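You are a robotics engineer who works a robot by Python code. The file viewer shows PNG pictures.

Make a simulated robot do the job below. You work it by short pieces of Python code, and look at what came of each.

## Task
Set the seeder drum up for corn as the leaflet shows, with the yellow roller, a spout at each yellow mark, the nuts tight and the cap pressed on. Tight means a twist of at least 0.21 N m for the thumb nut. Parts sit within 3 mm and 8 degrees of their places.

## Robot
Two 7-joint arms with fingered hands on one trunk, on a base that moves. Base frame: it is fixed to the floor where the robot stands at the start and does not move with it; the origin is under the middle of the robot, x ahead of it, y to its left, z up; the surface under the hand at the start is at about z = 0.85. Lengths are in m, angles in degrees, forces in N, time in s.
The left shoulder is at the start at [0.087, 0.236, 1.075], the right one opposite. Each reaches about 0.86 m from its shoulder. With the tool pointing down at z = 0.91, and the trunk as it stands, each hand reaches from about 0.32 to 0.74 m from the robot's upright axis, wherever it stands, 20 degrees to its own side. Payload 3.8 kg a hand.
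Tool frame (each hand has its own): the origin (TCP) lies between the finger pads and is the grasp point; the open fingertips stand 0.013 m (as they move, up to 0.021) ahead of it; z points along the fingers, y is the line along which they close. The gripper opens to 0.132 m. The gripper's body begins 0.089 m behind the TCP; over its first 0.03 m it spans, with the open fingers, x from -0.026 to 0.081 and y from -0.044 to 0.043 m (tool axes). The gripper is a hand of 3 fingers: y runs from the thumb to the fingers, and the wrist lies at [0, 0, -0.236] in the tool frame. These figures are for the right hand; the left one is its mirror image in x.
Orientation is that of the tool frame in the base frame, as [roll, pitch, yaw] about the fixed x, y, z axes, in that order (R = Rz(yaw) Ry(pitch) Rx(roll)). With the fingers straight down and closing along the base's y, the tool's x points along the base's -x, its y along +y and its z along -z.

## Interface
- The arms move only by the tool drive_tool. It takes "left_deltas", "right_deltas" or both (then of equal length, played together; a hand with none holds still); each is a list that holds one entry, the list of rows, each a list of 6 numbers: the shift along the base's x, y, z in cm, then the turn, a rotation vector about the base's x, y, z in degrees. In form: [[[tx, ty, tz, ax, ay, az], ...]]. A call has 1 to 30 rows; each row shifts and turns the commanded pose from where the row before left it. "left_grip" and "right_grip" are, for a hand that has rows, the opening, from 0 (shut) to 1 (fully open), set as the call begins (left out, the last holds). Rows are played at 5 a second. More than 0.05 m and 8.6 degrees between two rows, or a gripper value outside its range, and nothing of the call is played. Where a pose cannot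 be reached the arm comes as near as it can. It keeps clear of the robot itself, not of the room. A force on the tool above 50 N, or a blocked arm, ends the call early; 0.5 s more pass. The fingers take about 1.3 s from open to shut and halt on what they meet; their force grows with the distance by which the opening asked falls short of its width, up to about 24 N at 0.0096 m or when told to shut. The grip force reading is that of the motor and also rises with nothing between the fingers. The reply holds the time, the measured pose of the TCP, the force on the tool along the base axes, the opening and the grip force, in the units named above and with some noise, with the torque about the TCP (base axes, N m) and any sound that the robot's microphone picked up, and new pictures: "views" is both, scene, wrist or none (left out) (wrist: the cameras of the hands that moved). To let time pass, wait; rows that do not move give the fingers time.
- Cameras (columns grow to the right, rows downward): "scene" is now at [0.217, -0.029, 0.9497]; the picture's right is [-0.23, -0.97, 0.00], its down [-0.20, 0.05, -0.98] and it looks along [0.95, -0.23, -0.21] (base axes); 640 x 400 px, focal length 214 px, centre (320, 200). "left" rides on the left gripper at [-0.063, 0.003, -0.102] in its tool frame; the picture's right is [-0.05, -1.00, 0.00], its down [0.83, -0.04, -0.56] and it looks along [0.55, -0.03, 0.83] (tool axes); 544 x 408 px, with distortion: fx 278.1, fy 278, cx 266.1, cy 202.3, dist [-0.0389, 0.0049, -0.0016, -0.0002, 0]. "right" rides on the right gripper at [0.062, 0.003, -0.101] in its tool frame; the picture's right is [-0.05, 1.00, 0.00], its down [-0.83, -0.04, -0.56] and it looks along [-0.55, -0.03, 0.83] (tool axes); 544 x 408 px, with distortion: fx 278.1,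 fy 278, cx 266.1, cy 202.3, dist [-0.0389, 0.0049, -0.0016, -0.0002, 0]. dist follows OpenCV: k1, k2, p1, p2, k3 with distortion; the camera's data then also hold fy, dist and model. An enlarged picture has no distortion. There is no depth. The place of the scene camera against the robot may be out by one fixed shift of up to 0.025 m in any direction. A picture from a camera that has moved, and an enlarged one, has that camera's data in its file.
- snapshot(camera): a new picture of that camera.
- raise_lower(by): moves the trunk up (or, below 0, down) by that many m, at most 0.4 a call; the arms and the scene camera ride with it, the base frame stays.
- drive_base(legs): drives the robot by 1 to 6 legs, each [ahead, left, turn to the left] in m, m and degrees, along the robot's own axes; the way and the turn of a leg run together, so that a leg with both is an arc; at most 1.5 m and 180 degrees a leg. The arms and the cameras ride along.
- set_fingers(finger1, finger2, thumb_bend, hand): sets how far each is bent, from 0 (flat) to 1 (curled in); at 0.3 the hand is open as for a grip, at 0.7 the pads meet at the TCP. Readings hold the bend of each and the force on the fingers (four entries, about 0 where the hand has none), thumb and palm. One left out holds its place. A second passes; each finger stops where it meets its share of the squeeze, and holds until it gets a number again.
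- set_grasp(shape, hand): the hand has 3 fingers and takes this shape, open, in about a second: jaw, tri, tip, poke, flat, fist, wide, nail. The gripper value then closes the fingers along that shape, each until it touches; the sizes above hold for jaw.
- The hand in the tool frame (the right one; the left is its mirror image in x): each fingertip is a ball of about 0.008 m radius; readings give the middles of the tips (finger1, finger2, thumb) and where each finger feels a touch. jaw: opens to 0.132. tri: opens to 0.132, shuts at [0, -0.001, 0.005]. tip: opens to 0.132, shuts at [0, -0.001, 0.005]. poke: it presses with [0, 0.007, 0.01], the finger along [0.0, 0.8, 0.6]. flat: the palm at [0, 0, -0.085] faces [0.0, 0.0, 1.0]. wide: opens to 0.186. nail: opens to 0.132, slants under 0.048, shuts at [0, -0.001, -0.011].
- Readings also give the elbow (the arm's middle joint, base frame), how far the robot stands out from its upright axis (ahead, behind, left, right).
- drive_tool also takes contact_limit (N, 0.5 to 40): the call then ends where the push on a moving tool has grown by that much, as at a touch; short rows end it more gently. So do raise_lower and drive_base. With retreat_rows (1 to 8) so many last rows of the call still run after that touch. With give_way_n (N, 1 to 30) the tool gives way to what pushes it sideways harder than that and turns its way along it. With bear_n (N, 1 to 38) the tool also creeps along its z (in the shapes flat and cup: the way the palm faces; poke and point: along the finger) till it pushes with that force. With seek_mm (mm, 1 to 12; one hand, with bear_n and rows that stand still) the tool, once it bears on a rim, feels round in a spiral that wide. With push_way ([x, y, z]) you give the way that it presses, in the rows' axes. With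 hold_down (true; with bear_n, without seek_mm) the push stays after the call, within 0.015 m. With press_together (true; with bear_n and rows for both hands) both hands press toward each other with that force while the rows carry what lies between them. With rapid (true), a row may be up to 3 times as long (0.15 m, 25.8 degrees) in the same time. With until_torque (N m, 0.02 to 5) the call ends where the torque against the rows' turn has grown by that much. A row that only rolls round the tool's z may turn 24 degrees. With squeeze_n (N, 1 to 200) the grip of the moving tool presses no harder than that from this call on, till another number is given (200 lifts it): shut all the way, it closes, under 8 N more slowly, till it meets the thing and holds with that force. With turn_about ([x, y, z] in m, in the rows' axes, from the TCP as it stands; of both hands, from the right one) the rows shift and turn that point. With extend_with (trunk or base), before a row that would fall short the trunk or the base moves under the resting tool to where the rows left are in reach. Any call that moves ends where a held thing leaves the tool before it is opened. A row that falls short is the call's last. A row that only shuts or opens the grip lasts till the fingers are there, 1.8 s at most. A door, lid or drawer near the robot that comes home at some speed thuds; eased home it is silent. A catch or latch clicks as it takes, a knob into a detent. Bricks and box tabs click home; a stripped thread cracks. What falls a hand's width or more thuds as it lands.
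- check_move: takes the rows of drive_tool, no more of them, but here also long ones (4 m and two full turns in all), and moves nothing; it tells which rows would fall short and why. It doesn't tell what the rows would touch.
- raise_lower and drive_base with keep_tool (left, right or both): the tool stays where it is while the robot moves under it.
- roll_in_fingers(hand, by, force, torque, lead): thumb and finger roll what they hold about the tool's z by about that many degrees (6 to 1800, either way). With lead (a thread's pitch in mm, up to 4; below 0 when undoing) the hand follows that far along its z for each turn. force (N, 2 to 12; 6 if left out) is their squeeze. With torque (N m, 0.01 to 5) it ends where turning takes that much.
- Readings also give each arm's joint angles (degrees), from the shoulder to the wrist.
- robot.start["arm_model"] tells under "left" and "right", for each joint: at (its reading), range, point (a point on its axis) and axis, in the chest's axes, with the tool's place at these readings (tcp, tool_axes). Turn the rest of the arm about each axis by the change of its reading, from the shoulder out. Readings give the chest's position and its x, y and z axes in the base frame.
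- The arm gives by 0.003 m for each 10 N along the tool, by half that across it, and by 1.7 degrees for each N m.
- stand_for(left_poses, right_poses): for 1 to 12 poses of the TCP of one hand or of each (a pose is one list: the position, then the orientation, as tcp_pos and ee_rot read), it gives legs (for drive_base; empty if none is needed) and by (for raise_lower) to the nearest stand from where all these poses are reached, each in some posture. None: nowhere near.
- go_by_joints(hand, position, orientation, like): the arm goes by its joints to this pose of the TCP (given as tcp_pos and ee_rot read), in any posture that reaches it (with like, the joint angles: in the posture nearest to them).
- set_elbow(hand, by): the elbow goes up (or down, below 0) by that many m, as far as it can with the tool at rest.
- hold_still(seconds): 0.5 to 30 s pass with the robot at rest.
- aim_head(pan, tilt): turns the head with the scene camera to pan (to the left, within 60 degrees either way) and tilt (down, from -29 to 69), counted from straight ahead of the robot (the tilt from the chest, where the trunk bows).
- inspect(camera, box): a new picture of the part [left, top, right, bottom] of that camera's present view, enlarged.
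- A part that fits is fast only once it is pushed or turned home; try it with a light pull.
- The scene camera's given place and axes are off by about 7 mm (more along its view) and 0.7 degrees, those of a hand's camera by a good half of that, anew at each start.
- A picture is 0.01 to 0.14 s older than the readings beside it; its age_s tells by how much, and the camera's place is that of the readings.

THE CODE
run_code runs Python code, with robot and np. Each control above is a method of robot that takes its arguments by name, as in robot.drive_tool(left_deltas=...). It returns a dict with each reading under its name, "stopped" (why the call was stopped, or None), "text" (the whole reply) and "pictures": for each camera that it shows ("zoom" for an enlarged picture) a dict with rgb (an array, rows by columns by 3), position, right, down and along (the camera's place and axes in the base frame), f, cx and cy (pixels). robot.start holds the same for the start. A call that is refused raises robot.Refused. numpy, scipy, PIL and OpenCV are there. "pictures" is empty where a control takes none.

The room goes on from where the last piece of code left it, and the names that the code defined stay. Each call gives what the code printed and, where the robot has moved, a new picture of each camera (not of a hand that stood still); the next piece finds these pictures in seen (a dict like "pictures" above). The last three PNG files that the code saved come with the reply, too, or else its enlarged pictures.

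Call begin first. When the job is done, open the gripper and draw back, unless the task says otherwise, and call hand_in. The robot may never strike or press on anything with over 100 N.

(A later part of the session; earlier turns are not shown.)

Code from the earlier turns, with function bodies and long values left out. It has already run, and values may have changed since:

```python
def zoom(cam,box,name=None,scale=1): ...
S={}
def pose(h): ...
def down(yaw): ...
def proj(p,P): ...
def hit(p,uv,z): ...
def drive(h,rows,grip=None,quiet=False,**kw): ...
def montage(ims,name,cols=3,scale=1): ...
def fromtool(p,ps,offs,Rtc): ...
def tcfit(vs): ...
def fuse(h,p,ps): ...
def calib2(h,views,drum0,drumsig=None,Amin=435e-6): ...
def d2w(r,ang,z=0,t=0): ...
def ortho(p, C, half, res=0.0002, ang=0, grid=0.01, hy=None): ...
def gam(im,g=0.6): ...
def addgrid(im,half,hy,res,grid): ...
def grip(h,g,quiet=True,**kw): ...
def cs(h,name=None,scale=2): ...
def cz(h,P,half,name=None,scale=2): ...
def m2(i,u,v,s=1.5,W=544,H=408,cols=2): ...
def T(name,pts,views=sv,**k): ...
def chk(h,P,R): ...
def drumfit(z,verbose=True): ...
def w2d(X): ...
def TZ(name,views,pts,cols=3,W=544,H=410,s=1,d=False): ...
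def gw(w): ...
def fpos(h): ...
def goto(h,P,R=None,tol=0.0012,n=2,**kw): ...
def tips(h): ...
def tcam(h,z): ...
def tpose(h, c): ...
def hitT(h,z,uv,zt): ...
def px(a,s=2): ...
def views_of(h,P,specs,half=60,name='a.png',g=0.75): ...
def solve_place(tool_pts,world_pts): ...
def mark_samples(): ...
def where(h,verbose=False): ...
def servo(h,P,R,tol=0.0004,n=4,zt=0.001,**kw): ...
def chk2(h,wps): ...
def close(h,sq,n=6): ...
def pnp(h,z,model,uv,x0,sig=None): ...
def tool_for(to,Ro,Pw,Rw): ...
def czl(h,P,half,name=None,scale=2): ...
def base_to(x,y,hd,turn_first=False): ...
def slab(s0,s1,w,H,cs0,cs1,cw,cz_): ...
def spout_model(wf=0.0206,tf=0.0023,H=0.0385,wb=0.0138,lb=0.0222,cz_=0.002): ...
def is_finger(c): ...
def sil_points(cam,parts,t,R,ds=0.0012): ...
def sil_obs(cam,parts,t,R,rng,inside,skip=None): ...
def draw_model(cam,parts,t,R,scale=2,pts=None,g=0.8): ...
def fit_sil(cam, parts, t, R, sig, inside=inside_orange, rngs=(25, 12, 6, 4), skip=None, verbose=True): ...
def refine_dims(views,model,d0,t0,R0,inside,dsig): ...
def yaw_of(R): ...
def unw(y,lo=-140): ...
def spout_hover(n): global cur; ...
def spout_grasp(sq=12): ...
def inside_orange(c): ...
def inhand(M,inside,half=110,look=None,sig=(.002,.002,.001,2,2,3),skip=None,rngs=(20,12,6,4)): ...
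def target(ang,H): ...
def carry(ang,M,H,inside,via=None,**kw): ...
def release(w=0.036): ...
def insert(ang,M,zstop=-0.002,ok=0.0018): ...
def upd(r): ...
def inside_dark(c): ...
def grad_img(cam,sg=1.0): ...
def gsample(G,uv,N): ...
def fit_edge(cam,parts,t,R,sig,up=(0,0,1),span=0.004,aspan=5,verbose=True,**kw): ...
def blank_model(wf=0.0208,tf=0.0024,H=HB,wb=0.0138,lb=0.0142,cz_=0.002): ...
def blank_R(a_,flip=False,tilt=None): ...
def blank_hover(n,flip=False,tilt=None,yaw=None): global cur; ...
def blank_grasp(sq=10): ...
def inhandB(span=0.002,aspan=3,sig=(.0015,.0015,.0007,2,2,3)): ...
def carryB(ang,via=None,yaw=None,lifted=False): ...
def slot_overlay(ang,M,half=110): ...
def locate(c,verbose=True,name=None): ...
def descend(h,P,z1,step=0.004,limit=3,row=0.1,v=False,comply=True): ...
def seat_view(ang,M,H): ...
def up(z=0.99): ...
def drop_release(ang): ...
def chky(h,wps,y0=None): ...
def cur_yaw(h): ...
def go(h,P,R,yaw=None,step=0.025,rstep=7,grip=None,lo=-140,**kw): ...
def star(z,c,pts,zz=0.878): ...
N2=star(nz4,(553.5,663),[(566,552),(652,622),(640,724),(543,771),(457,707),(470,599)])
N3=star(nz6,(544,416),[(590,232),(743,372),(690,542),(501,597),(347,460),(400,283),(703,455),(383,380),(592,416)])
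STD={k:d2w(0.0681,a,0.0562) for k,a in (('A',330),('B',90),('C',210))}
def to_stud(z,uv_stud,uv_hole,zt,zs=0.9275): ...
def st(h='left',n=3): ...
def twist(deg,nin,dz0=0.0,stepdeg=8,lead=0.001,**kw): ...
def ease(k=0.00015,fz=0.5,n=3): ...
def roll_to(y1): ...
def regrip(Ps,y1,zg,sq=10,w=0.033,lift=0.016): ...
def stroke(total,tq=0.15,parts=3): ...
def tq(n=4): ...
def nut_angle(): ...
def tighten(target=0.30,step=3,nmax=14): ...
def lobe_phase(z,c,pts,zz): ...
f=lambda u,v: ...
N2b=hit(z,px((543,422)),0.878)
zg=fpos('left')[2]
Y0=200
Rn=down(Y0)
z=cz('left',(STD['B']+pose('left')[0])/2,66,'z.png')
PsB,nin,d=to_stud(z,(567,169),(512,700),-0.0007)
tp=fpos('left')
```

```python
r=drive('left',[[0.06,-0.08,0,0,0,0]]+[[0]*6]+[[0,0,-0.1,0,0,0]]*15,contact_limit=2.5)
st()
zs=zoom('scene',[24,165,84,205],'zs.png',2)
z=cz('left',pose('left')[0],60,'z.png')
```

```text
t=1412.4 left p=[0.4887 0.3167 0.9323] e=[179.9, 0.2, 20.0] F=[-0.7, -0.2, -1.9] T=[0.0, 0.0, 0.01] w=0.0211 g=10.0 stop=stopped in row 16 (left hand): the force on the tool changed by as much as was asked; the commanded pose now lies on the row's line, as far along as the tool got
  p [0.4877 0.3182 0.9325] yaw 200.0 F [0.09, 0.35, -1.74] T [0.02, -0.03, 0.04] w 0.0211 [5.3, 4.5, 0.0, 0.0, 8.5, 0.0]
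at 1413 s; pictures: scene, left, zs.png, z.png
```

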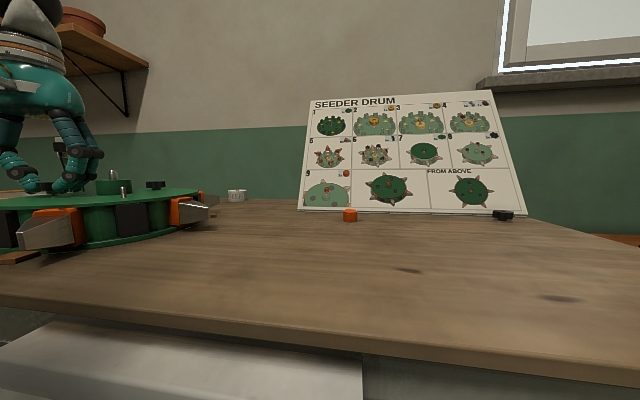

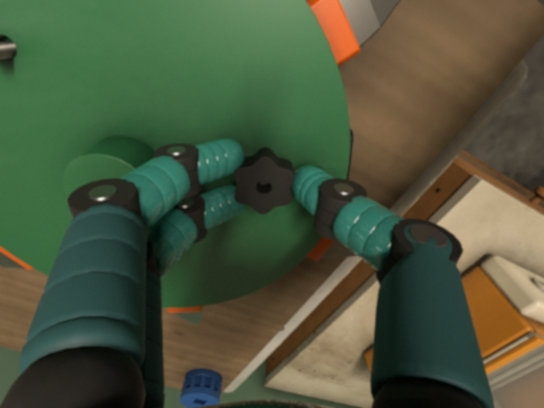

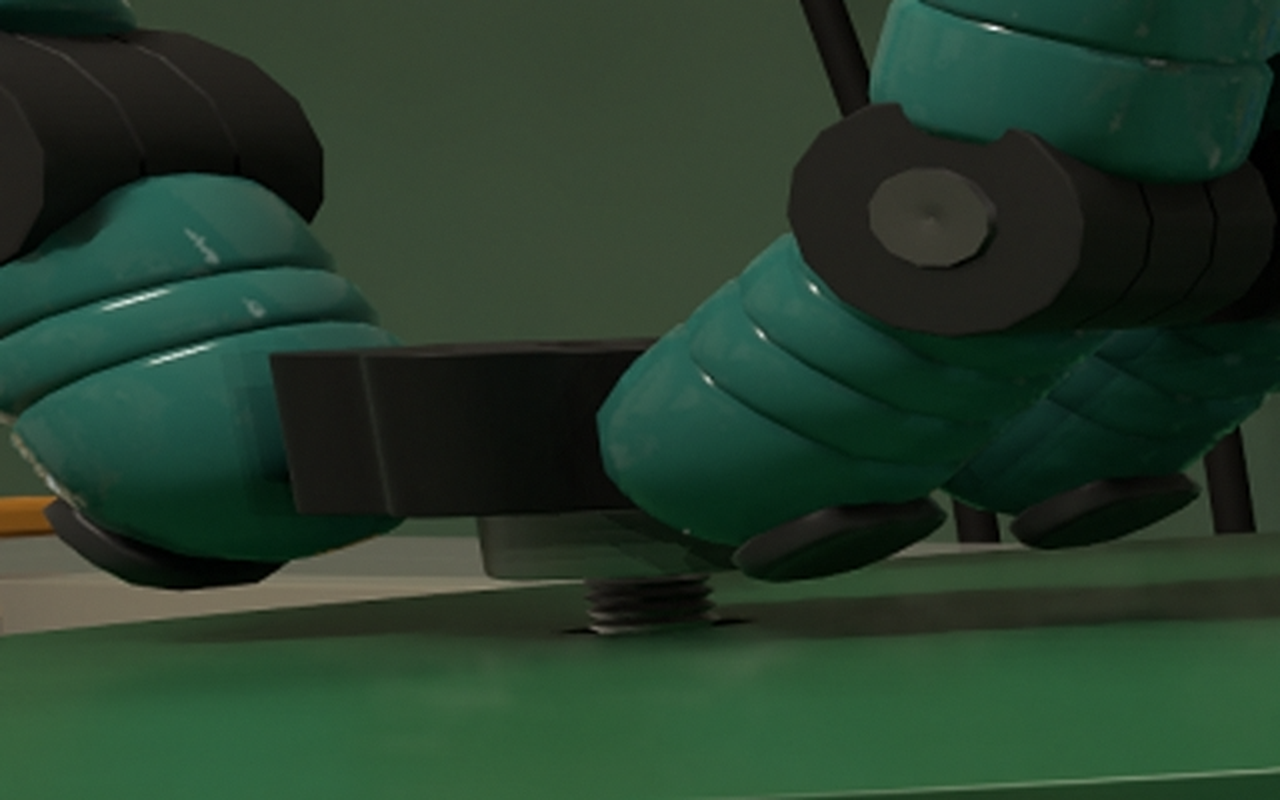

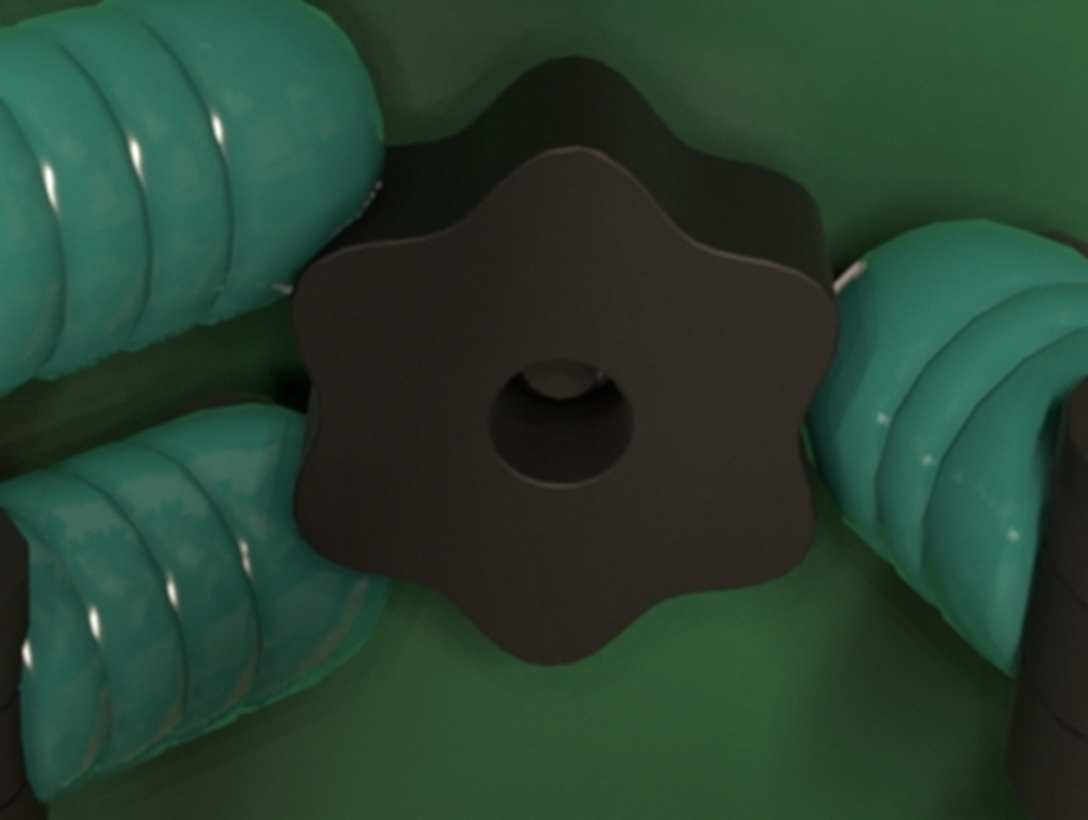

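```python
drive('left',[[0,0,-0.05,0,0,0]],quiet=True)
SB=np.array([0.4888,0.3163])
s=stroke(300); print(S['left_joint angles'])
ims=[zoom('scene',[24,165,84,205])]
nin=np.array([0.001,0.0005,0])
zt_=0.9333-0.0008
for k in range(2):
    if s: break
    z=regrip(SB,cur_yaw('left')+240,zt_,sq=14); st(); s=stroke(240,parts=2); zt_-=0.00067
    ims.append(zoom('scene',[24,165,84,205]))
ims.append(gam(z['rgb'],0.7))
montage(ims,'m.png',2,1.2); print(s)
```

```text
p [0.4901 0.3164 0.9323] yaw 99.7 F [0.12, -3.89, -2.77] T [-0.07, -0.05, 0.03] w 0.0218 [4.5, 6.6, 0.0, 0.0, 8.4, 0.1]
  p [0.49   0.3164 0.9321] yaw 99.7 F [0.69, -3.2, -0.81] T [-0.02, 0.0, 0.03] w 0.0218 [4.7, 6.4, 0.0, 0.0, 8.5, 0.0]
  p [0.4884 0.3144 0.9315] yaw -0.3 F [-4.43, -1.39, 0.12] T [0.03, 0.02, 0.0] w 0.0225 [4.6, 6.9, 0.1, 0.0, 9.2, 0.0]
  p [0.4882 0.3144 0.9315] yaw -0.3 F [-2.86, -0.67, 0.45] T [-0.02, 0.0, 0.02] w 0.0225 [5.2, 5.9, 0.1, 0.0, 9.0, 0.0]
  p [0.4868 0.3163 0.9325] yaw -100.3 F [0.58, 2.6, -2.23] T [-0.01, 0.01, 0.03] w 0.0226 [4.7, 5.9, 0.0, 0.0, 8.3, 0.0]
  p [0.4869 0.3163 0.9322] yaw -100.3 F [-0.75, 2.56, -0.44] T [-0.01, 0.02, 0.0] w 0.0225 [4.7, 5.9, 0.0, 0.0, 8.8, 0.0]
[130.3, 143.1, -96.5, 121.7, -78.6, 97.5, -160.5]
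t=1435.2 left p=[0.4889 0.3171 0.9426] e=[-179.9, -0.1, -40.3] F=[-1.0, 0.2, -0.5] T=[0.03, -0.01, 0.03] w=0.0317 g=0.0 stop=None
t=1438.0 left p=[0.4899 0.3168 0.9319] e=[180.0, 0.1, -40.4] F=[-0.1, -0.4, 0.5] T=[0.06, 0.0, 0.0] w=0.0317 g=0.1 stop=None
closed w 0.0206 g 14.1 [6.1, 5.8, 0.0, 0.0, 13.8, 0.0] [-0.0125  0.0178  0.0048  0.0116  0.0194  0.0048  0.0004 -0.018   0.0035] F [2.0, 1.3, -0.4]
  p [0.49   0.3186 0.9318] yaw 139.7 F [1.81, 1.13, 0.18] T [0.0, 0.01, -0.06] w 0.0206 [6.3, 5.6, 0.1, 0.0, 13.8, 0.0]
  p [0.4907 0.3145 0.9319] yaw 19.5 F [-2.35, -3.95, 0.02] T [0.0, -0.01, 0.04] w 0.0202 [5.1, 6.6, 0.0, 0.0, 13.5, 0.1]
  p [0.4907 0.3146 0.9319] yaw 19.5 F [-2.64, -3.9, -0.1] T [0.01, -0.03, 0.1] w 0.0202 [5.1, 6.7, 0.0, 0.0, 13.5, 0.0]
  p [0.4861 0.3157 0.9323] yaw -100.0 F [-4.44, 0.39, -1.53] T [0.01, 0.01, 0.01] w 0.0197 [5.5, 5.8, 0.1, 0.0, 14.2, 0.0]
  p [0.486  0.3158 0.9321] yaw -100.0 F [-2.63, 1.1, 0.18] T [0.0, 0.04, 0.01] w 0.0197 [5.7, 6.4, 0.0, 0.1, 13.7, 0.0]
t=1459.3 left p=[0.4891 0.3175 0.9425] e=[-180.0, 0.0, -40.0] F=[-1.3, -0.1, 0.1] T=[0.01, 0.01, 0.0] w=0.0345 g=0.0 stop=None
t=1462.5 left p=[0.4892 0.3173 0.9322] e=[-180.0, 0.0, -40.0] F=[-0.7, -0.1, 0.1] T=[-0.01, -0.01, 0.01] w=0.0345 g=0.1 stop=None
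closed w 0.021 g 14.0 [6.5, 6.1, 0.0, 0.0, 11.7, 0.0] [-0.0122  0.0168  0.0051  0.0117  0.0174  0.0052 -0.0005 -0.0193  0.0043] F [-0.9, -0.1, -0.7]
  p [0.4888 0.3179 0.9323] yaw 140.0 F [-0.56, -0.13, -0.19] T [-0.04, 0.02, -0.05] w 0.021 [6.4, 6.1, 0.0, 0.0, 11.6, 0.0]
  p [0.4897 0.3167 0.9322] yaw 19.6 F [-2.82, -4.22, 2.3] T [-0.04, 0.0, 0.03] w 0.0205 [4.8, 7.4, 0.0, 0.0, 14.7, 0.1]
  p [0.4896 0.3166 0.9325] yaw 19.7 F [-2.43, -3.41, 0.65] T [-0.01, 0.01, 0.02] w 0.0205 [5.0, 7.4, 0.1, 0.0, 14.0, 0.1]
  p [0.4872 0.3149 0.9319] yaw -100.2 F [-0.23, 0.26, 0.47] T [-0.01, -0.02, 0.04] w 0.0204 [6.1, 7.1, 0.0, 0.1, 12.3, 0.0]
None
at 1474 s; pictures: scene, left, m.png
```

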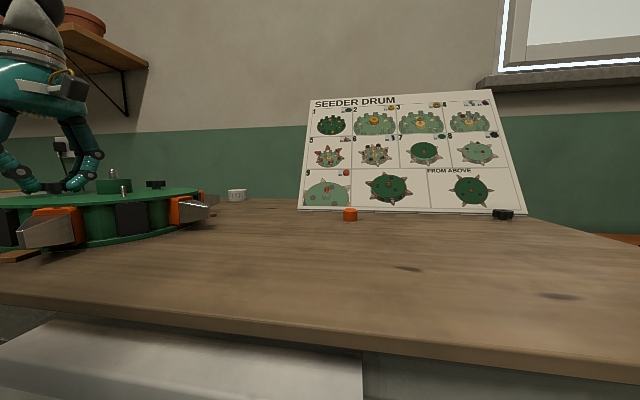

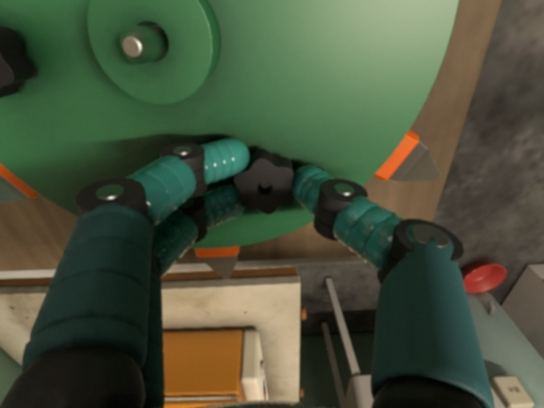

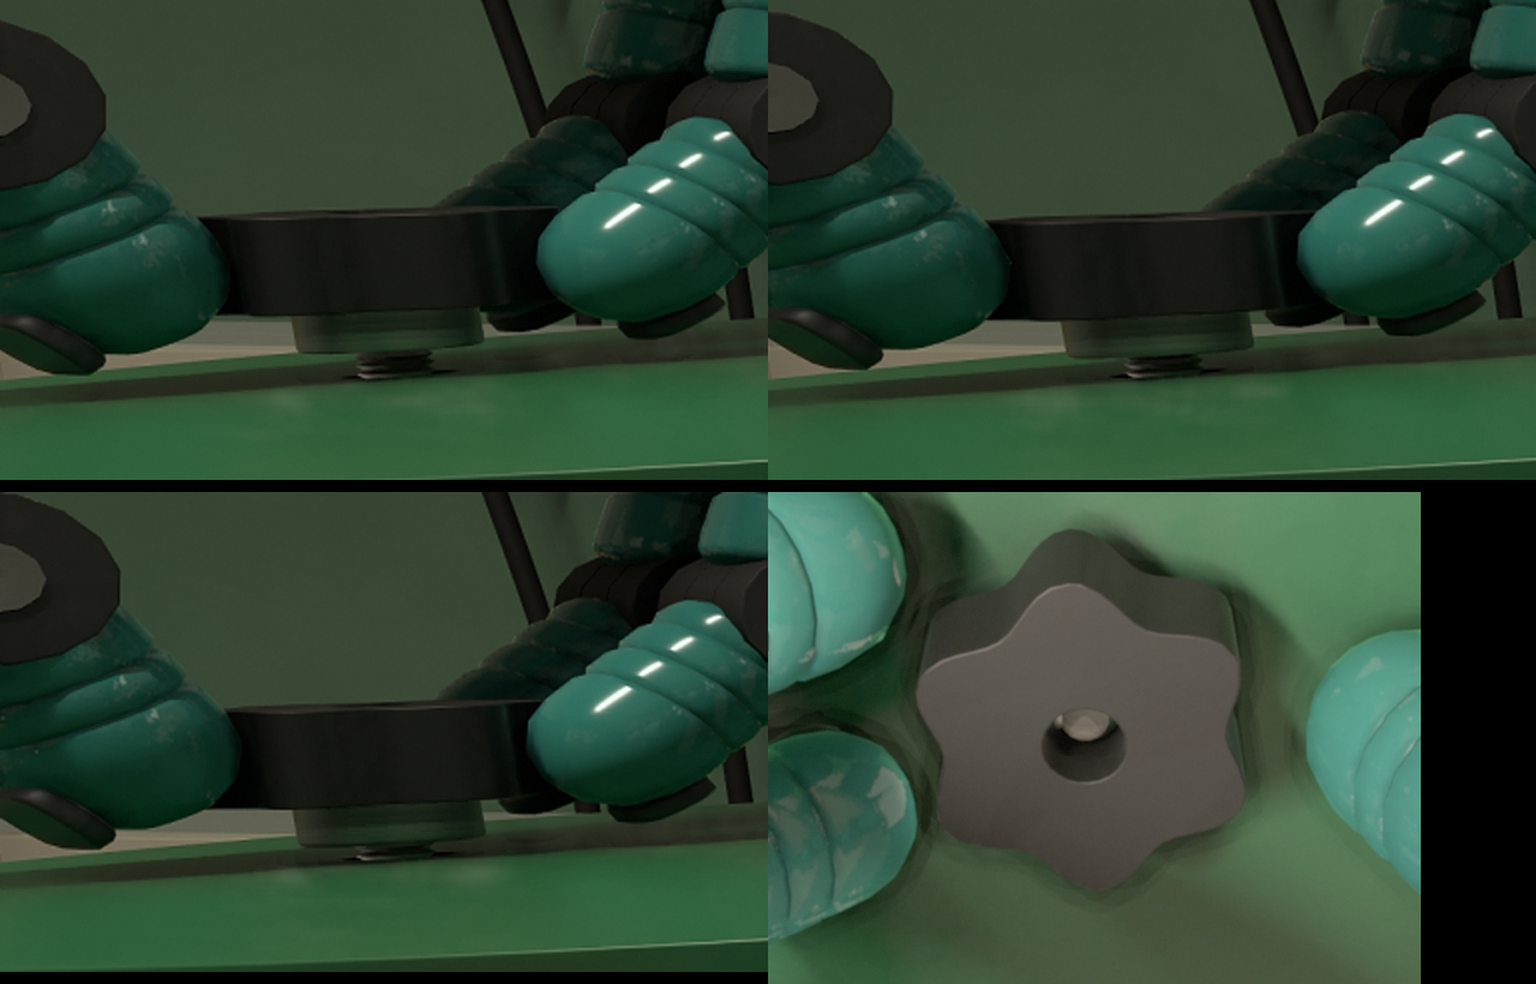

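```python
def stroke(total,tq_=0.14,parts=3):
    for i in range(parts):
        r=twist(-total/parts,nin,until_torque=tq_); s=r['stopped']; r=st()
        if s: return s
        if r['left_wrist_torque'][2]>0.11 and tq(3)[2]>0.10: return 'torque'
        if np.linalg.norm(np.array(S['left_mean force'])-[0,0,0.5])>3 and i<parts-1: ease()
    return None
ims=[]; zt_=0.9312; y=cur_yaw('left')+247
for k in range(3):
    z=regrip(SB,y,zt_,sq=14); st(); s=stroke(240,parts=3); zt_=max(zt_-0.00067,0.9298); y=cur_yaw('left')+240
    ims.append(zoom('scene',[24,165,84,205]))
    if s: break
z=cz('left',pose('left')[0],60); ims.append(gam(z['rgb'],0.7))
montage(ims,'m.png',2,1.2); print(s)
```

```text
t=1480.9 left p=[0.4891 0.3167 0.9424] e=[-180.0, 0.1, -33.1] F=[1.2, 0.8, 0.8] T=[-0.01, 0.04, 0.0] w=0.0327 g=0.0 stop=None
t=1484.0 left p=[0.4894 0.3177 0.9313] e=[179.9, -0.1, -33.2] F=[-0.2, 0.2, 0.0] T=[0.02, -0.02, -0.04] w=0.0327 g=0.2 stop=None
closed w 0.0216 g 14.4 [6.3, 5.6, 0.1, 0.0, 11.1, 0.0] [-0.0123  0.0169  0.005   0.0119  0.018   0.0048  0.0001 -0.0198  0.0038] F [-0.3, -0.4, 0.0]
  p [0.4897 0.3183 0.931 ] yaw 147.0 F [-0.14, -0.68, -0.06] T [0.0, 0.04, -0.01] w 0.0216 [6.4, 5.6, 0.0, 0.0, 11.0, 0.0]
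  p [0.4906 0.3169 0.9313] yaw 66.6 F [-0.79, -3.62, -1.18] T [-0.01, 0.01, 0.03] w 0.0211 [5.1, 6.4, 0.1, 0.0, 11.7, 0.0]
  p [0.4908 0.3168 0.9311] yaw 66.6 F [-2.81, -1.88, -0.3] T [0.0, 0.0, 0.05] w 0.0211 [6.2, 7.2, 0.0, 0.0, 10.6, 0.0]
  p [0.4897 0.3156 0.9305] yaw -13.1 F [-3.59, -1.56, -0.38] T [-0.01, -0.01, 0.04] w 0.0209 [5.2, 6.7, 0.0, 0.1, 13.1, 0.0]
  p [0.4897 0.3154 0.9306] yaw -13.0 F [-3.3, 0.2, -0.17] T [-0.02, -0.03, 0.01] w 0.0205 [5.7, 6.5, 0.0, 0.0, 11.8, 0.0]
  p [0.4885 0.3153 0.9303] yaw -93.4 F [-2.96, 1.45, 0.04] T [-0.01, 0.03, 0.01] w 0.02 [5.4, 6.1, 0.0, 0.0, 13.4, 0.0]
t=1507.8 left p=[0.4889 0.317  0.9401] e=[179.7, -0.2, -33.7] F=[-0.3, 1.1, -0.2] T=[0.0, -0.01, 0.0] w=0.0323 g=0.0 stop=None
t=1510.2 left p=[0.4904 0.3172 0.9303] e=[-179.9, 0.0, -33.3] F=[-0.2, 0.0, 0.3] T=[0.02, 0.02, 0.02] w=0.0323 g=0.0 stop=None
closed w 0.0201 g 14.3 [6.2, 6.3, 0.0, 0.0, 13.4, 0.1] [-0.0116  0.0171  0.0053  0.0121  0.0183  0.0056  0.0003 -0.0186  0.0037] F [-0.2, 1.0, -0.3]
  p [0.4897 0.3184 0.93  ] yaw 146.7 F [0.63, 0.77, -0.03] T [0.0, -0.01, 0.0] w 0.0199 [6.2, 6.3, 0.0, 0.0, 13.4, 0.1]
  p [0.4908 0.3162 0.93  ] yaw 66.4 F [0.31, -3.42, -0.02] T [-0.02, 0.02, 0.02] w 0.0198 [5.7, 7.2, 0.0, 0.1, 14.1, 0.0]
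  p [0.4907 0.3159 0.9295] yaw 66.8 F [0.31, -1.12, -0.32] T [-0.01, -0.04, 0.07] w 0.0198 [6.4, 7.0, 0.0, 0.0, 13.5, 0.0]
  p [0.4899 0.3141 0.9298] yaw -13.6 F [-3.28, -1.21, 0.2] T [-0.03, 0.01, 0.03] w 0.02 [6.3, 7.3, 0.0, 0.0, 14.2, 0.1]
  p [0.4899 0.3142 0.9298] yaw -13.6 F [-3.01, -0.54, 0.14] T [-0.01, 0.04, 0.02] w 0.02 [6.4, 7.2, 0.0, 0.0, 14.3, 0.1]
  p [0.4879 0.3155 0.9297] yaw -93.5 F [-3.41, 1.95, 0.01] T [0.02, 0.02, 0.02] w 0.0202 [5.7, 6.6, 0.0, 0.0, 14.6, 0.0]
t=1532.2 left p=[0.4894 0.3162 0.9407] e=[180.0, 0.0, -33.5] F=[-0.1, -0.5, 0.0] T=[-0.02, 0.03, -0.01] w=0.0351 g=0.1 stop=None
t=1535.5 left p=[0.4898 0.3177 0.9305] e=[180.0, 0.0, -33.5] F=[-0.3, -0.1, 0.1] T=[-0.01, 0.01, 0.02] w=0.0351 g=0.1 stop=None
closed w 0.0222 g 13.2 [4.6, 5.3, 0.0, 0.1, 10.2, 0.0] [-0.0122  0.0171  0.0041  0.0112  0.0181  0.0054  0.0002 -0.019   0.0024] F [-0.4, 0.5, 0.3]
  p [0.4893 0.3184 0.9303] yaw 146.4 F [0.01, 0.12, 0.17] T [0.02, -0.04, 0.04] w 0.0218 [5.5, 5.7, 0.0, 0.0, 11.1, 0.1]
  p [0.4912 0.3165 0.9297] yaw 66.2 F [1.11, -2.91, 2.76] T [-0.03, 0.02, 0.03] w 0.0221 [5.1, 6.8, 0.0, 0.0, 13.3, 0.1]
  p [0.4912 0.3165 0.9297] yaw 66.2 F [1.24, -3.1, 2.28] T [-0.01, -0.03, 0.05] w 0.0221 [5.0, 6.8, 0.0, 0.1, 13.2, 0.0]
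  p [0.4902 0.3157 0.9298] yaw -13.4 F [-1.91, -2.94, 0.34] T [0.01, -0.01, 0.02] w 0.0216 [5.3, 5.8, 0.0, 0.0, 13.7, 0.0]
  p [0.4903 0.3155 0.9298] yaw -13.2 F [-2.16, -1.13, 0.16] T [0.0, -0.01, 0.02] w 0.0214 [5.6, 6.5, 0.1, 0.0, 12.9, 0.0]
  p [0.4876 0.3153 0.9293] yaw -93.2 F [-2.63, -0.09, 0.24] T [0.03, 0.0, 0.08] w 0.0214 [5.8, 5.9, 0.0, 0.1, 13.4, 0.1]
None
at 1550 s; pictures: scene, left, m.png
```

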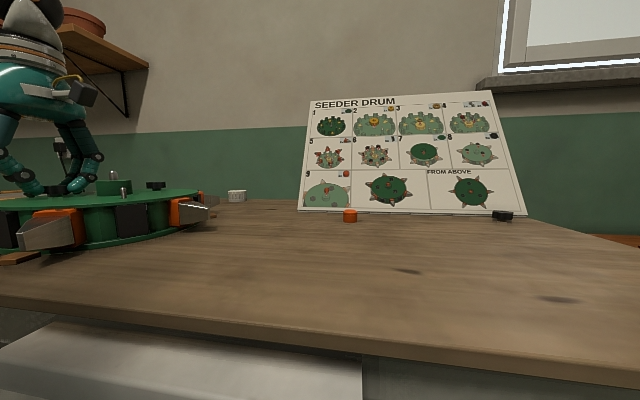

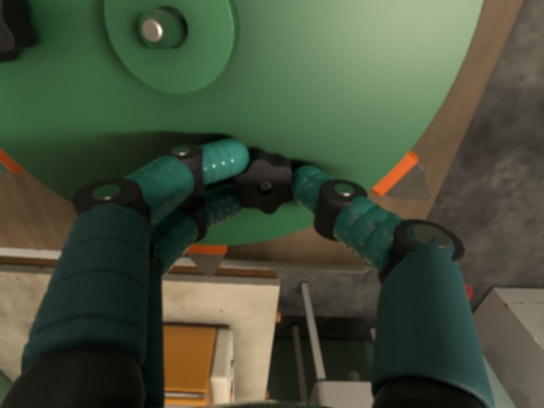

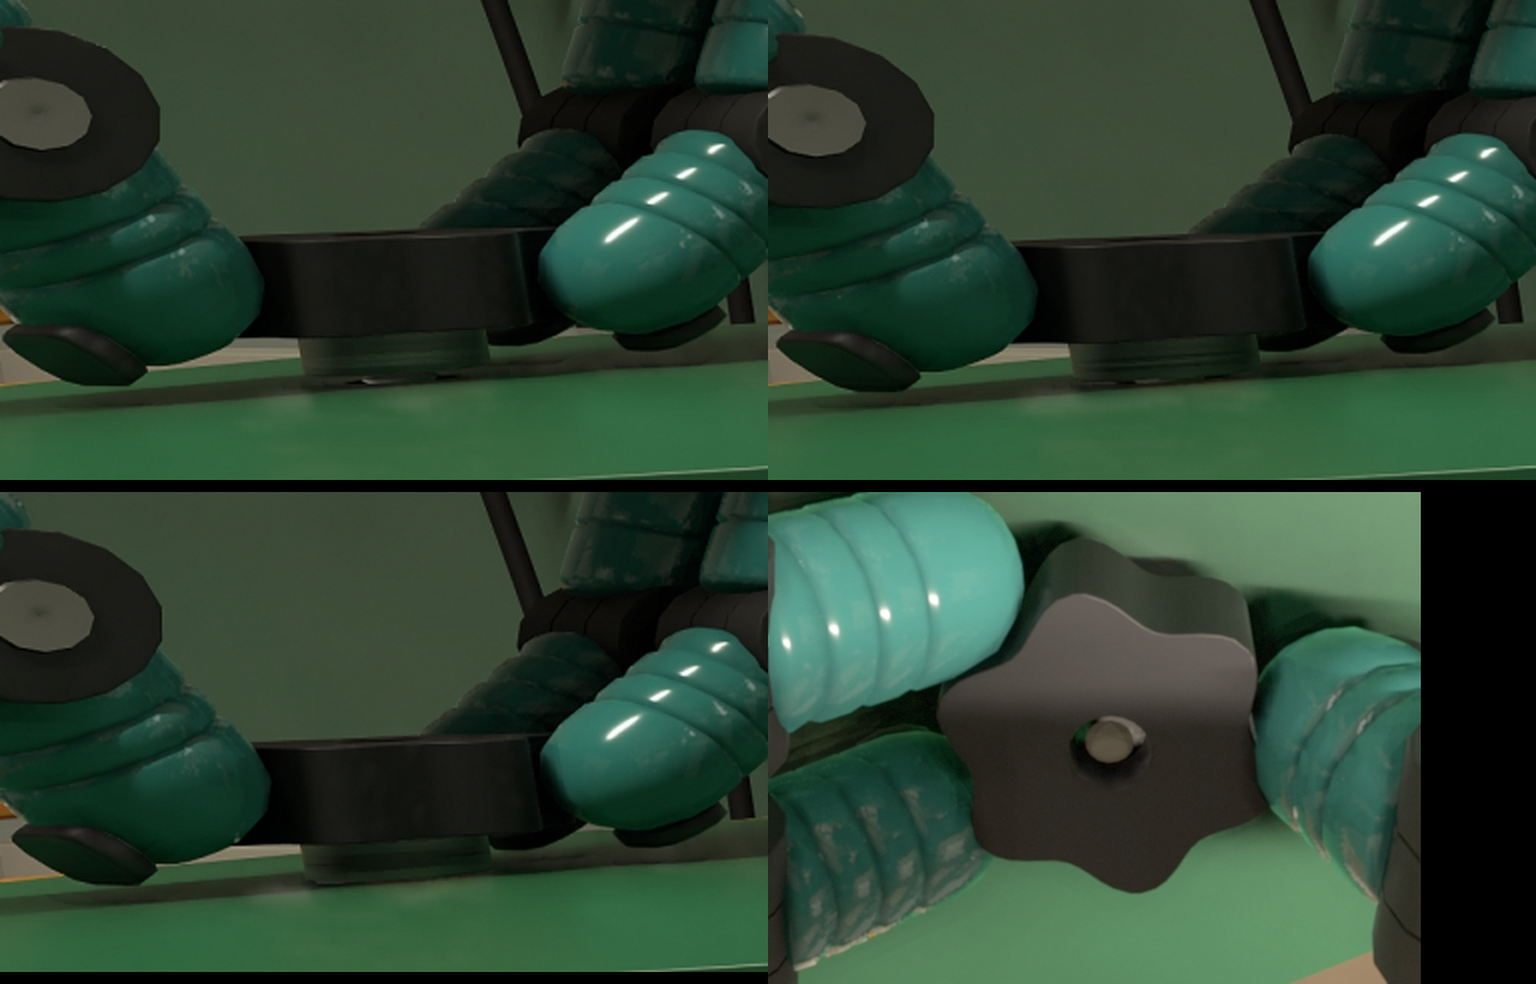

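```python
z0=regrip(SB,cur_yaw('left')+193,0.9295,sq=200); st(n=5); print(tq())
nin=np.array([0.001,0.001,0])
ok=tighten(0.22,8,14)
z1=cz('left',pose('left')[0],60)
if ok: st(); ease(); ok=tighten(0.305,4,12)
z2=cz('left',pose('left')[0],60)
montage([gam(o['rgb'],0.7) for o in (z0,z1,z2)],'m.png',3); print(ok,tq(6))
```

```text
t=1555.9 left p=[0.4905 0.3163 0.938 ] e=[-179.9, 0.0, -80.3] F=[0.5, 0.4, 0.3] T=[0.0, 0.0, -0.03] w=0.0322 g=0.1 stop=None
t=1558.6 left p=[0.4901 0.3163 0.929 ] e=[-179.9, 0.0, -80.3] F=[-0.7, -0.3, 0.4] T=[-0.01, -0.02, -0.01] w=0.0322 g=0.1 stop=None
closed w 0.0194 g 24.2 [9.9, 11.7, 0.1, 0.0, 23.0, 0.0] [-0.0122  0.0163  0.0044  0.0127  0.0177  0.005   0.0002 -0.0191  0.0035] F [2.0, 0.3, -0.3]
  p [0.4897 0.3188 0.9283] yaw 99.7 F [2.23, 0.9, -0.01] T [0.02, 0.0, 0.02] w 0.0194 [10.1, 11.6, 0.0, 0.0, 23.0, 0.0]
[-0.0275  0.0025  0.02  ]
  yaw 92.2 T [0.   0.01 0.1 ] F [2.1, 0.2, -0.1] w 0.0191 [9.1, 12.2, 0.0, 0.0, 23.0, 0.0]
  yaw 84.4 T [0.02  0.013 0.09 ] F [3.4, 1.3, -0.2] w 0.0191 [9.6, 12.0, 0.0, 0.1, 22.6, 0.1]
  yaw 76.4 T [ 0.03  -0.007  0.117] F [1.2, 3.1, -0.1] w 0.0192 [10.1, 13.1, 0.0, 0.0, 21.8, 0.1]
  yaw 68.3 T [ 0.003 -0.013  0.137] F [3.3, 3.4, 0.1] w 0.0192 [9.9, 12.4, 0.1, 0.0, 22.1, 0.0]
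  yaw 60.1 T [0.03  0.033 0.163] F [1.8, 2.5, 0.7] w 0.0192 [10.4, 14.4, 0.1, 0.0, 21.7, 0.0]
  yaw 52.6 T [ 0.007 -0.013  0.193] F [1.9, 3.9, 0.2] w 0.0192 [10.5, 13.2, 0.0, 0.0, 22.0, 0.1]
  yaw 44.6 T [0.007 0.    0.207] F [2.6, 0.4, -0.5] w 0.0192 [10.3, 13.4, 0.0, 0.0, 22.7, 0.0]
  yaw 36.4 T [-0.017  0.007  0.24 ] F [0.9, -1.4, -0.2] w 0.019 [10.2, 14.4, 0.0, 0.1, 22.6, 0.0]
  p [0.4905 0.316  0.9293] yaw 36.3 F [0.09, -0.93, -0.04] T [-0.02, 0.01, 0.24] w 0.019 [10.1, 14.3, 0.1, 0.1, 22.5, 0.1]
  p [0.4903 0.316  0.9294] yaw 36.3 F [2.14, 0.28, 0.02] T [-0.01, -0.01, 0.2] w 0.019 [10.3, 13.4, 0.0, 0.0, 23.1, 0.0]
  yaw 32.5 T [ 0.017 -0.043  0.24 ] F [3.0, -1.0, -0.3] w 0.019 [11.0, 13.0, 0.0, 0.0, 23.3, 0.0]
  yaw 28.7 T [-0.013 -0.033  0.27 ] F [3.0, 1.3, 1.0] w 0.019 [11.8, 13.1, 0.0, 0.0, 22.4, 0.1]
  yaw 24.4 T [ 0.017 -0.033  0.27 ] F [3.1, 1.5, 0.9] w 0.019 [12.0, 13.2, 0.0, 0.0, 22.2, 0.0]
  yaw 20.7 T [ 0.023 -0.053  0.273] F [0.9, 2.3, -0.1] w 0.0189 [12.0, 14.9, 0.1, 0.0, 22.0, 0.1]
  yaw 16.6 T [ 0.007 -0.02   0.29 ] F [2.2, -0.1, -0.4] w 0.0188 [12.1, 13.0, 0.0, 0.0, 22.7, 0.0]
  yaw 12.7 T [ 0.03  -0.007  0.283] F [0.0, 2.0, 2.4] w 0.0188 [13.0, 14.7, 0.0, 0.0, 22.1, 0.0]
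  yaw 8.8 T [ 0.017 -0.003  0.317] F [0.2, 1.8, 1.4] w 0.0188 [13.0, 14.9, 0.0, 0.0, 22.1, 0.1]
True [0.0083 0.0033 0.3233]
at 1589 s; pictures: scene, left, m.png
```

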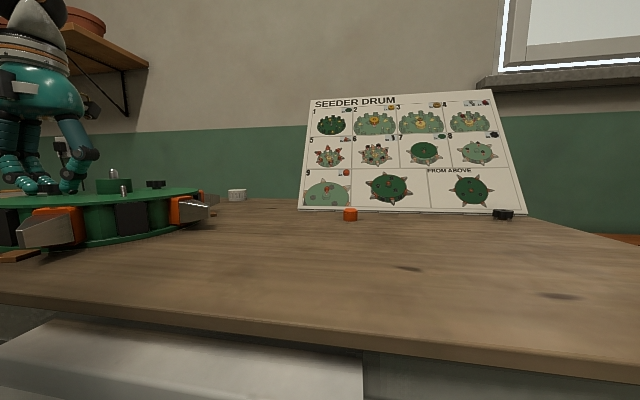

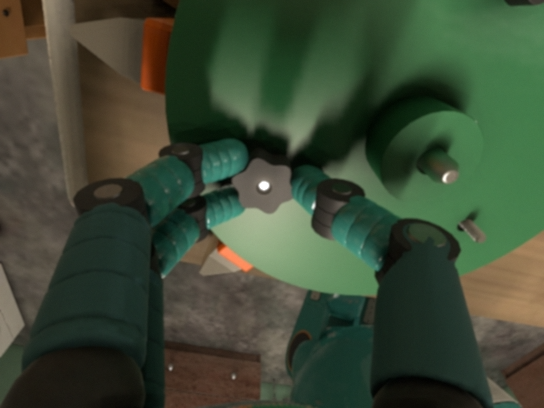

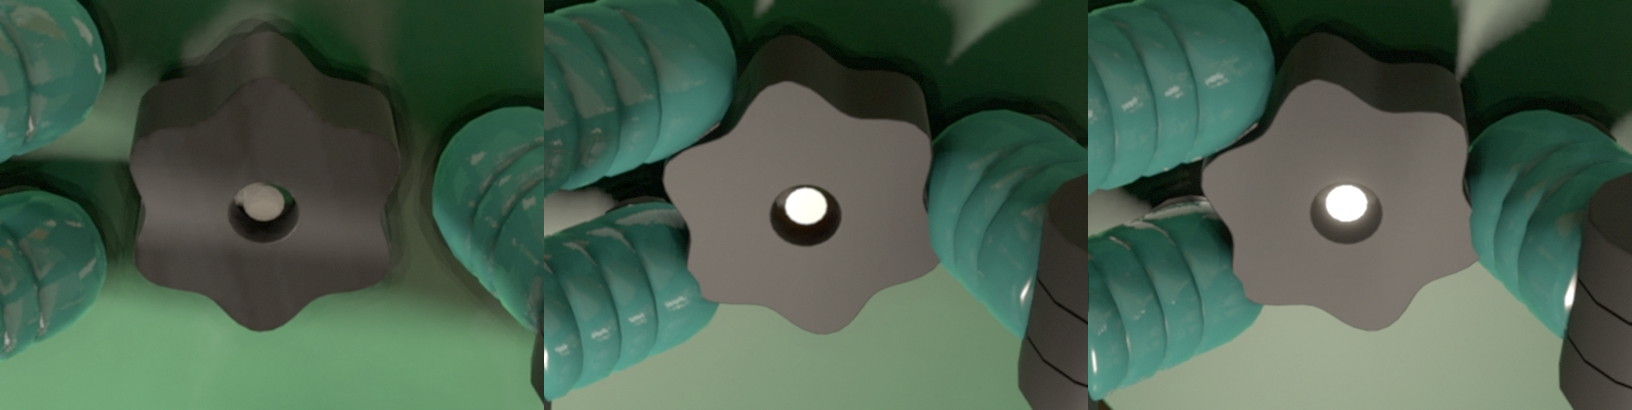

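```python
grip('left',gw(0.034)); drive('left',[[0]*6],quiet=True)
r=drive('left',[[0,0,0.4,0,0,0]]*5,quiet=True,contact_limit=4); up(0.99)
roll_to(90)
print(chky('left',[([0.54,-0.25,0.98],138.5),([N3[0],N3[1],0.93],138.5),([N3[0],N3[1],0.877],138.5)],y0=90))
go('left',[0.54,-0.25,0.98],down(138.5),yaw=138.5)
Rn=down(138.5)
go('left',[N3[0]-0.01,N3[1],0.93],Rn,yaw=138.5)
goto('left',[N3[0],N3[1],0.90],Rn,tol=0.001,contact_limit=4)
z=cz('left',N3,60,'z.png'); print(proj(z,N3)*2, S['left_joint angles'])
```

```text
(8, 'left hand would fall short: row 7 (row 7: the arm is stretched; short by 0.005 m and 0.0 degrees; another posture of the arm reaches the last pose; with extend_with the robot looks for a place from which the rows are in reach)')
t=1605.0 left p=[ 0.611  -0.3538  0.8983] e=[179.7, 0.2, -41.7] F=[-0.4, 0.2, -0.1] T=[0.01, -0.01, -0.01] w=0.033 g=0.0 stop=None
[[544.3546 411.85  ]] [125.3, 6.5, -69.9, 11.1, -92.4, 95.1, 103.6]
at 1605 s; pictures: scene, left, z.png
```

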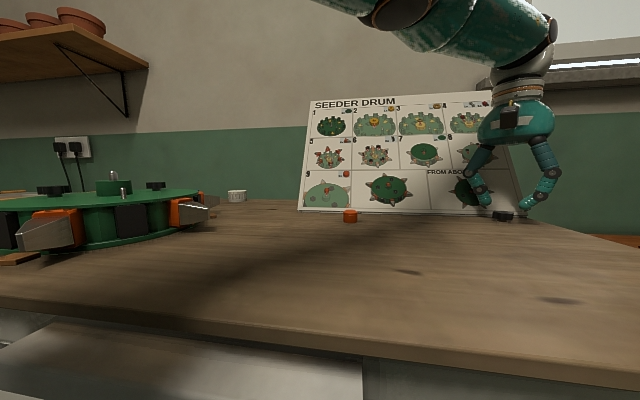

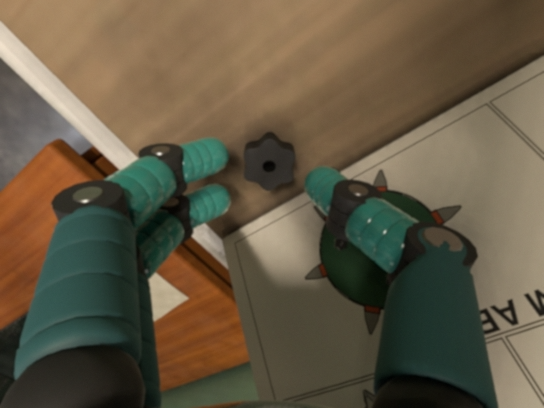

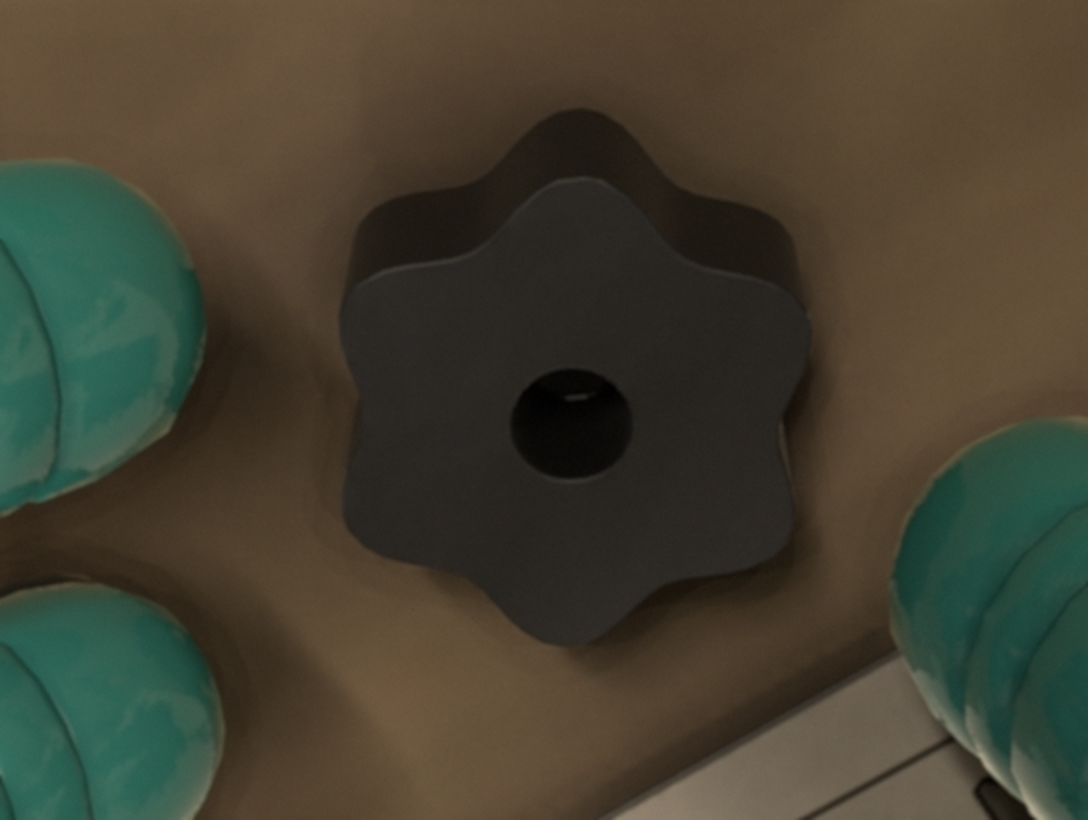

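```python
N3b=hit(z,px((572,424)),0.878); print(N3b)
t=chky('left',[([N3b[0],N3b[1],0.8785],138.5)],y0=138.3); print(t)
if 'every' in t[1]:
    r=goto('left',[N3b[0],N3b[1],0.880],Rn,tol=0.001,step=0.004,contact_limit=3)
    r=goto('left',[N3b[0],N3b[1],0.8782],Rn,tol=0.001,step=0.004,contact_limit=3)
    zg=fpos('left')[2]; zt=zg-0.878; print(zg,S['left_joint angles'])
    z=cz('left',N3b,60,'z.png')
```

```text
[ 0.6114 -0.3532  0.878 ]
(1, 'every row is in reach')
t=1608.4 left p=[ 0.6113 -0.3544  0.8798] e=[-180.0, 0.3, -41.2] F=[-1.0, 0.3, -0.4] T=[0.03, -0.01, 0.0] w=0.033 g=0.0 stop=None
t=1611.6 left p=[ 0.6112 -0.3549  0.8792] e=[180.0, 0.3, -41.3] F=[-0.1, 0.7, 0.8] T=[0.0, -0.02, 0.0] w=0.033 g=0.1 stop=None
0.8786386159547162 [123.7, 6.5, -73.7, 11.7, -89.4, 92.9, 104.2]
at 1612 s; pictures: scene, left, z.png
```

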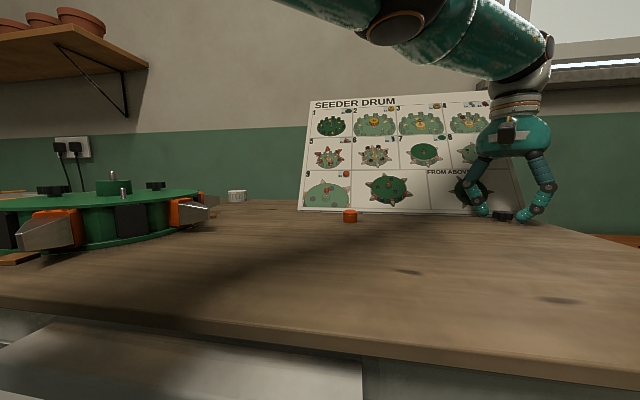

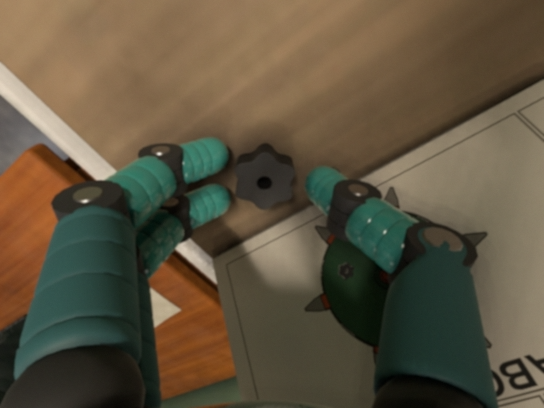

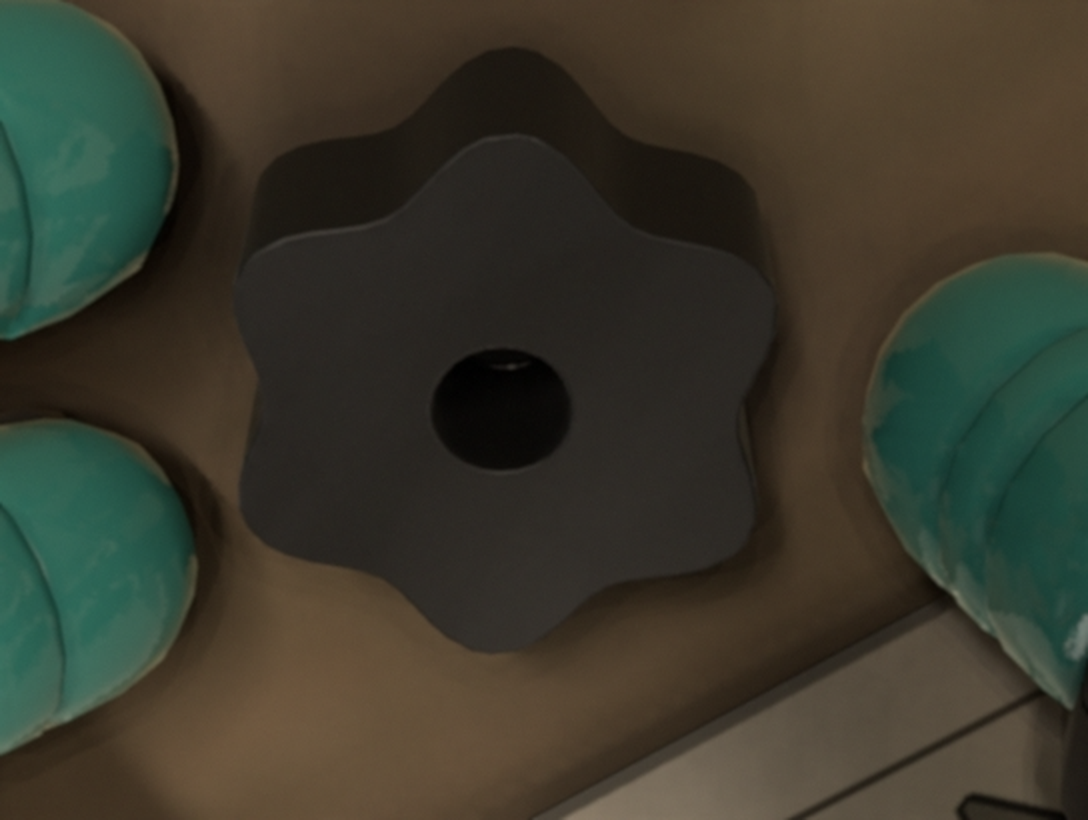

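```python
print(hitT('left',z,px((501,410)),zt))
r=close('left',10)
drive('left',[[0,0,0.4,0,0,0]]*2+[[-0.4,0.3,0.5,0,0,0]]*6)
go('left',[0.53,-0.22,0.98],Rn,yaw=138.5)
Y0=200
print(chky('left',[(STD['C']+[0,0,0.06],Y0),(STD['C']+[0,0,0.0],Y0),(STD['C'],-100)],y0=138.5))
go('left',[0.52,0.03,1.0],down(170),yaw=170)
Rn=down(Y0)
go('left',STD['C']+Rn@[0.02,0,0]+[0,0,0.07],Rn,yaw=Y0)
goto('left',STD['C']+Rn@[0.02,0,0]+[0,0,0.030],Rn,contact_limit=4)
z=cz('left',(STD['C']+pose('left')[0])/2,66,'z.png'); print(proj(z,STD['C'])*2, S['left_joint angles'])
```

```text
[-0.0011  0.0008  0.0006]
closed w 0.0192 g 9.9 [6.0, 3.6, 0.0, 0.1, 9.4, 0.1] [-0.012   0.0193  0.0056  0.0118  0.0158  0.005  -0.0002 -0.0191  0.0037] F [-0.9, 0.5, 0.6]
t=1616.2 left p=[ 0.5881 -0.3347  0.9168] e=[179.9, 0.3, -41.3] F=[0.6, 0.1, 0.6] T=[-0.01, 0.02, 0.03] w=0.0195 g=9.8 stop=None
(15, 'every row is in reach')
t=1626.7 left p=[0.5016 0.2043 0.9586] e=[179.9, 0.0, 19.9] F=[0.3, 0.7, -0.6] T=[-0.03, -0.01, 0.0] w=0.0193 g=9.6 stop=None
[[557.2893 148.5176]] [112.4, 128.2, -75.8, 127.8, -68.2, 91.1, 160.1]
at 1627 s; pictures: scene, left, z.png
```

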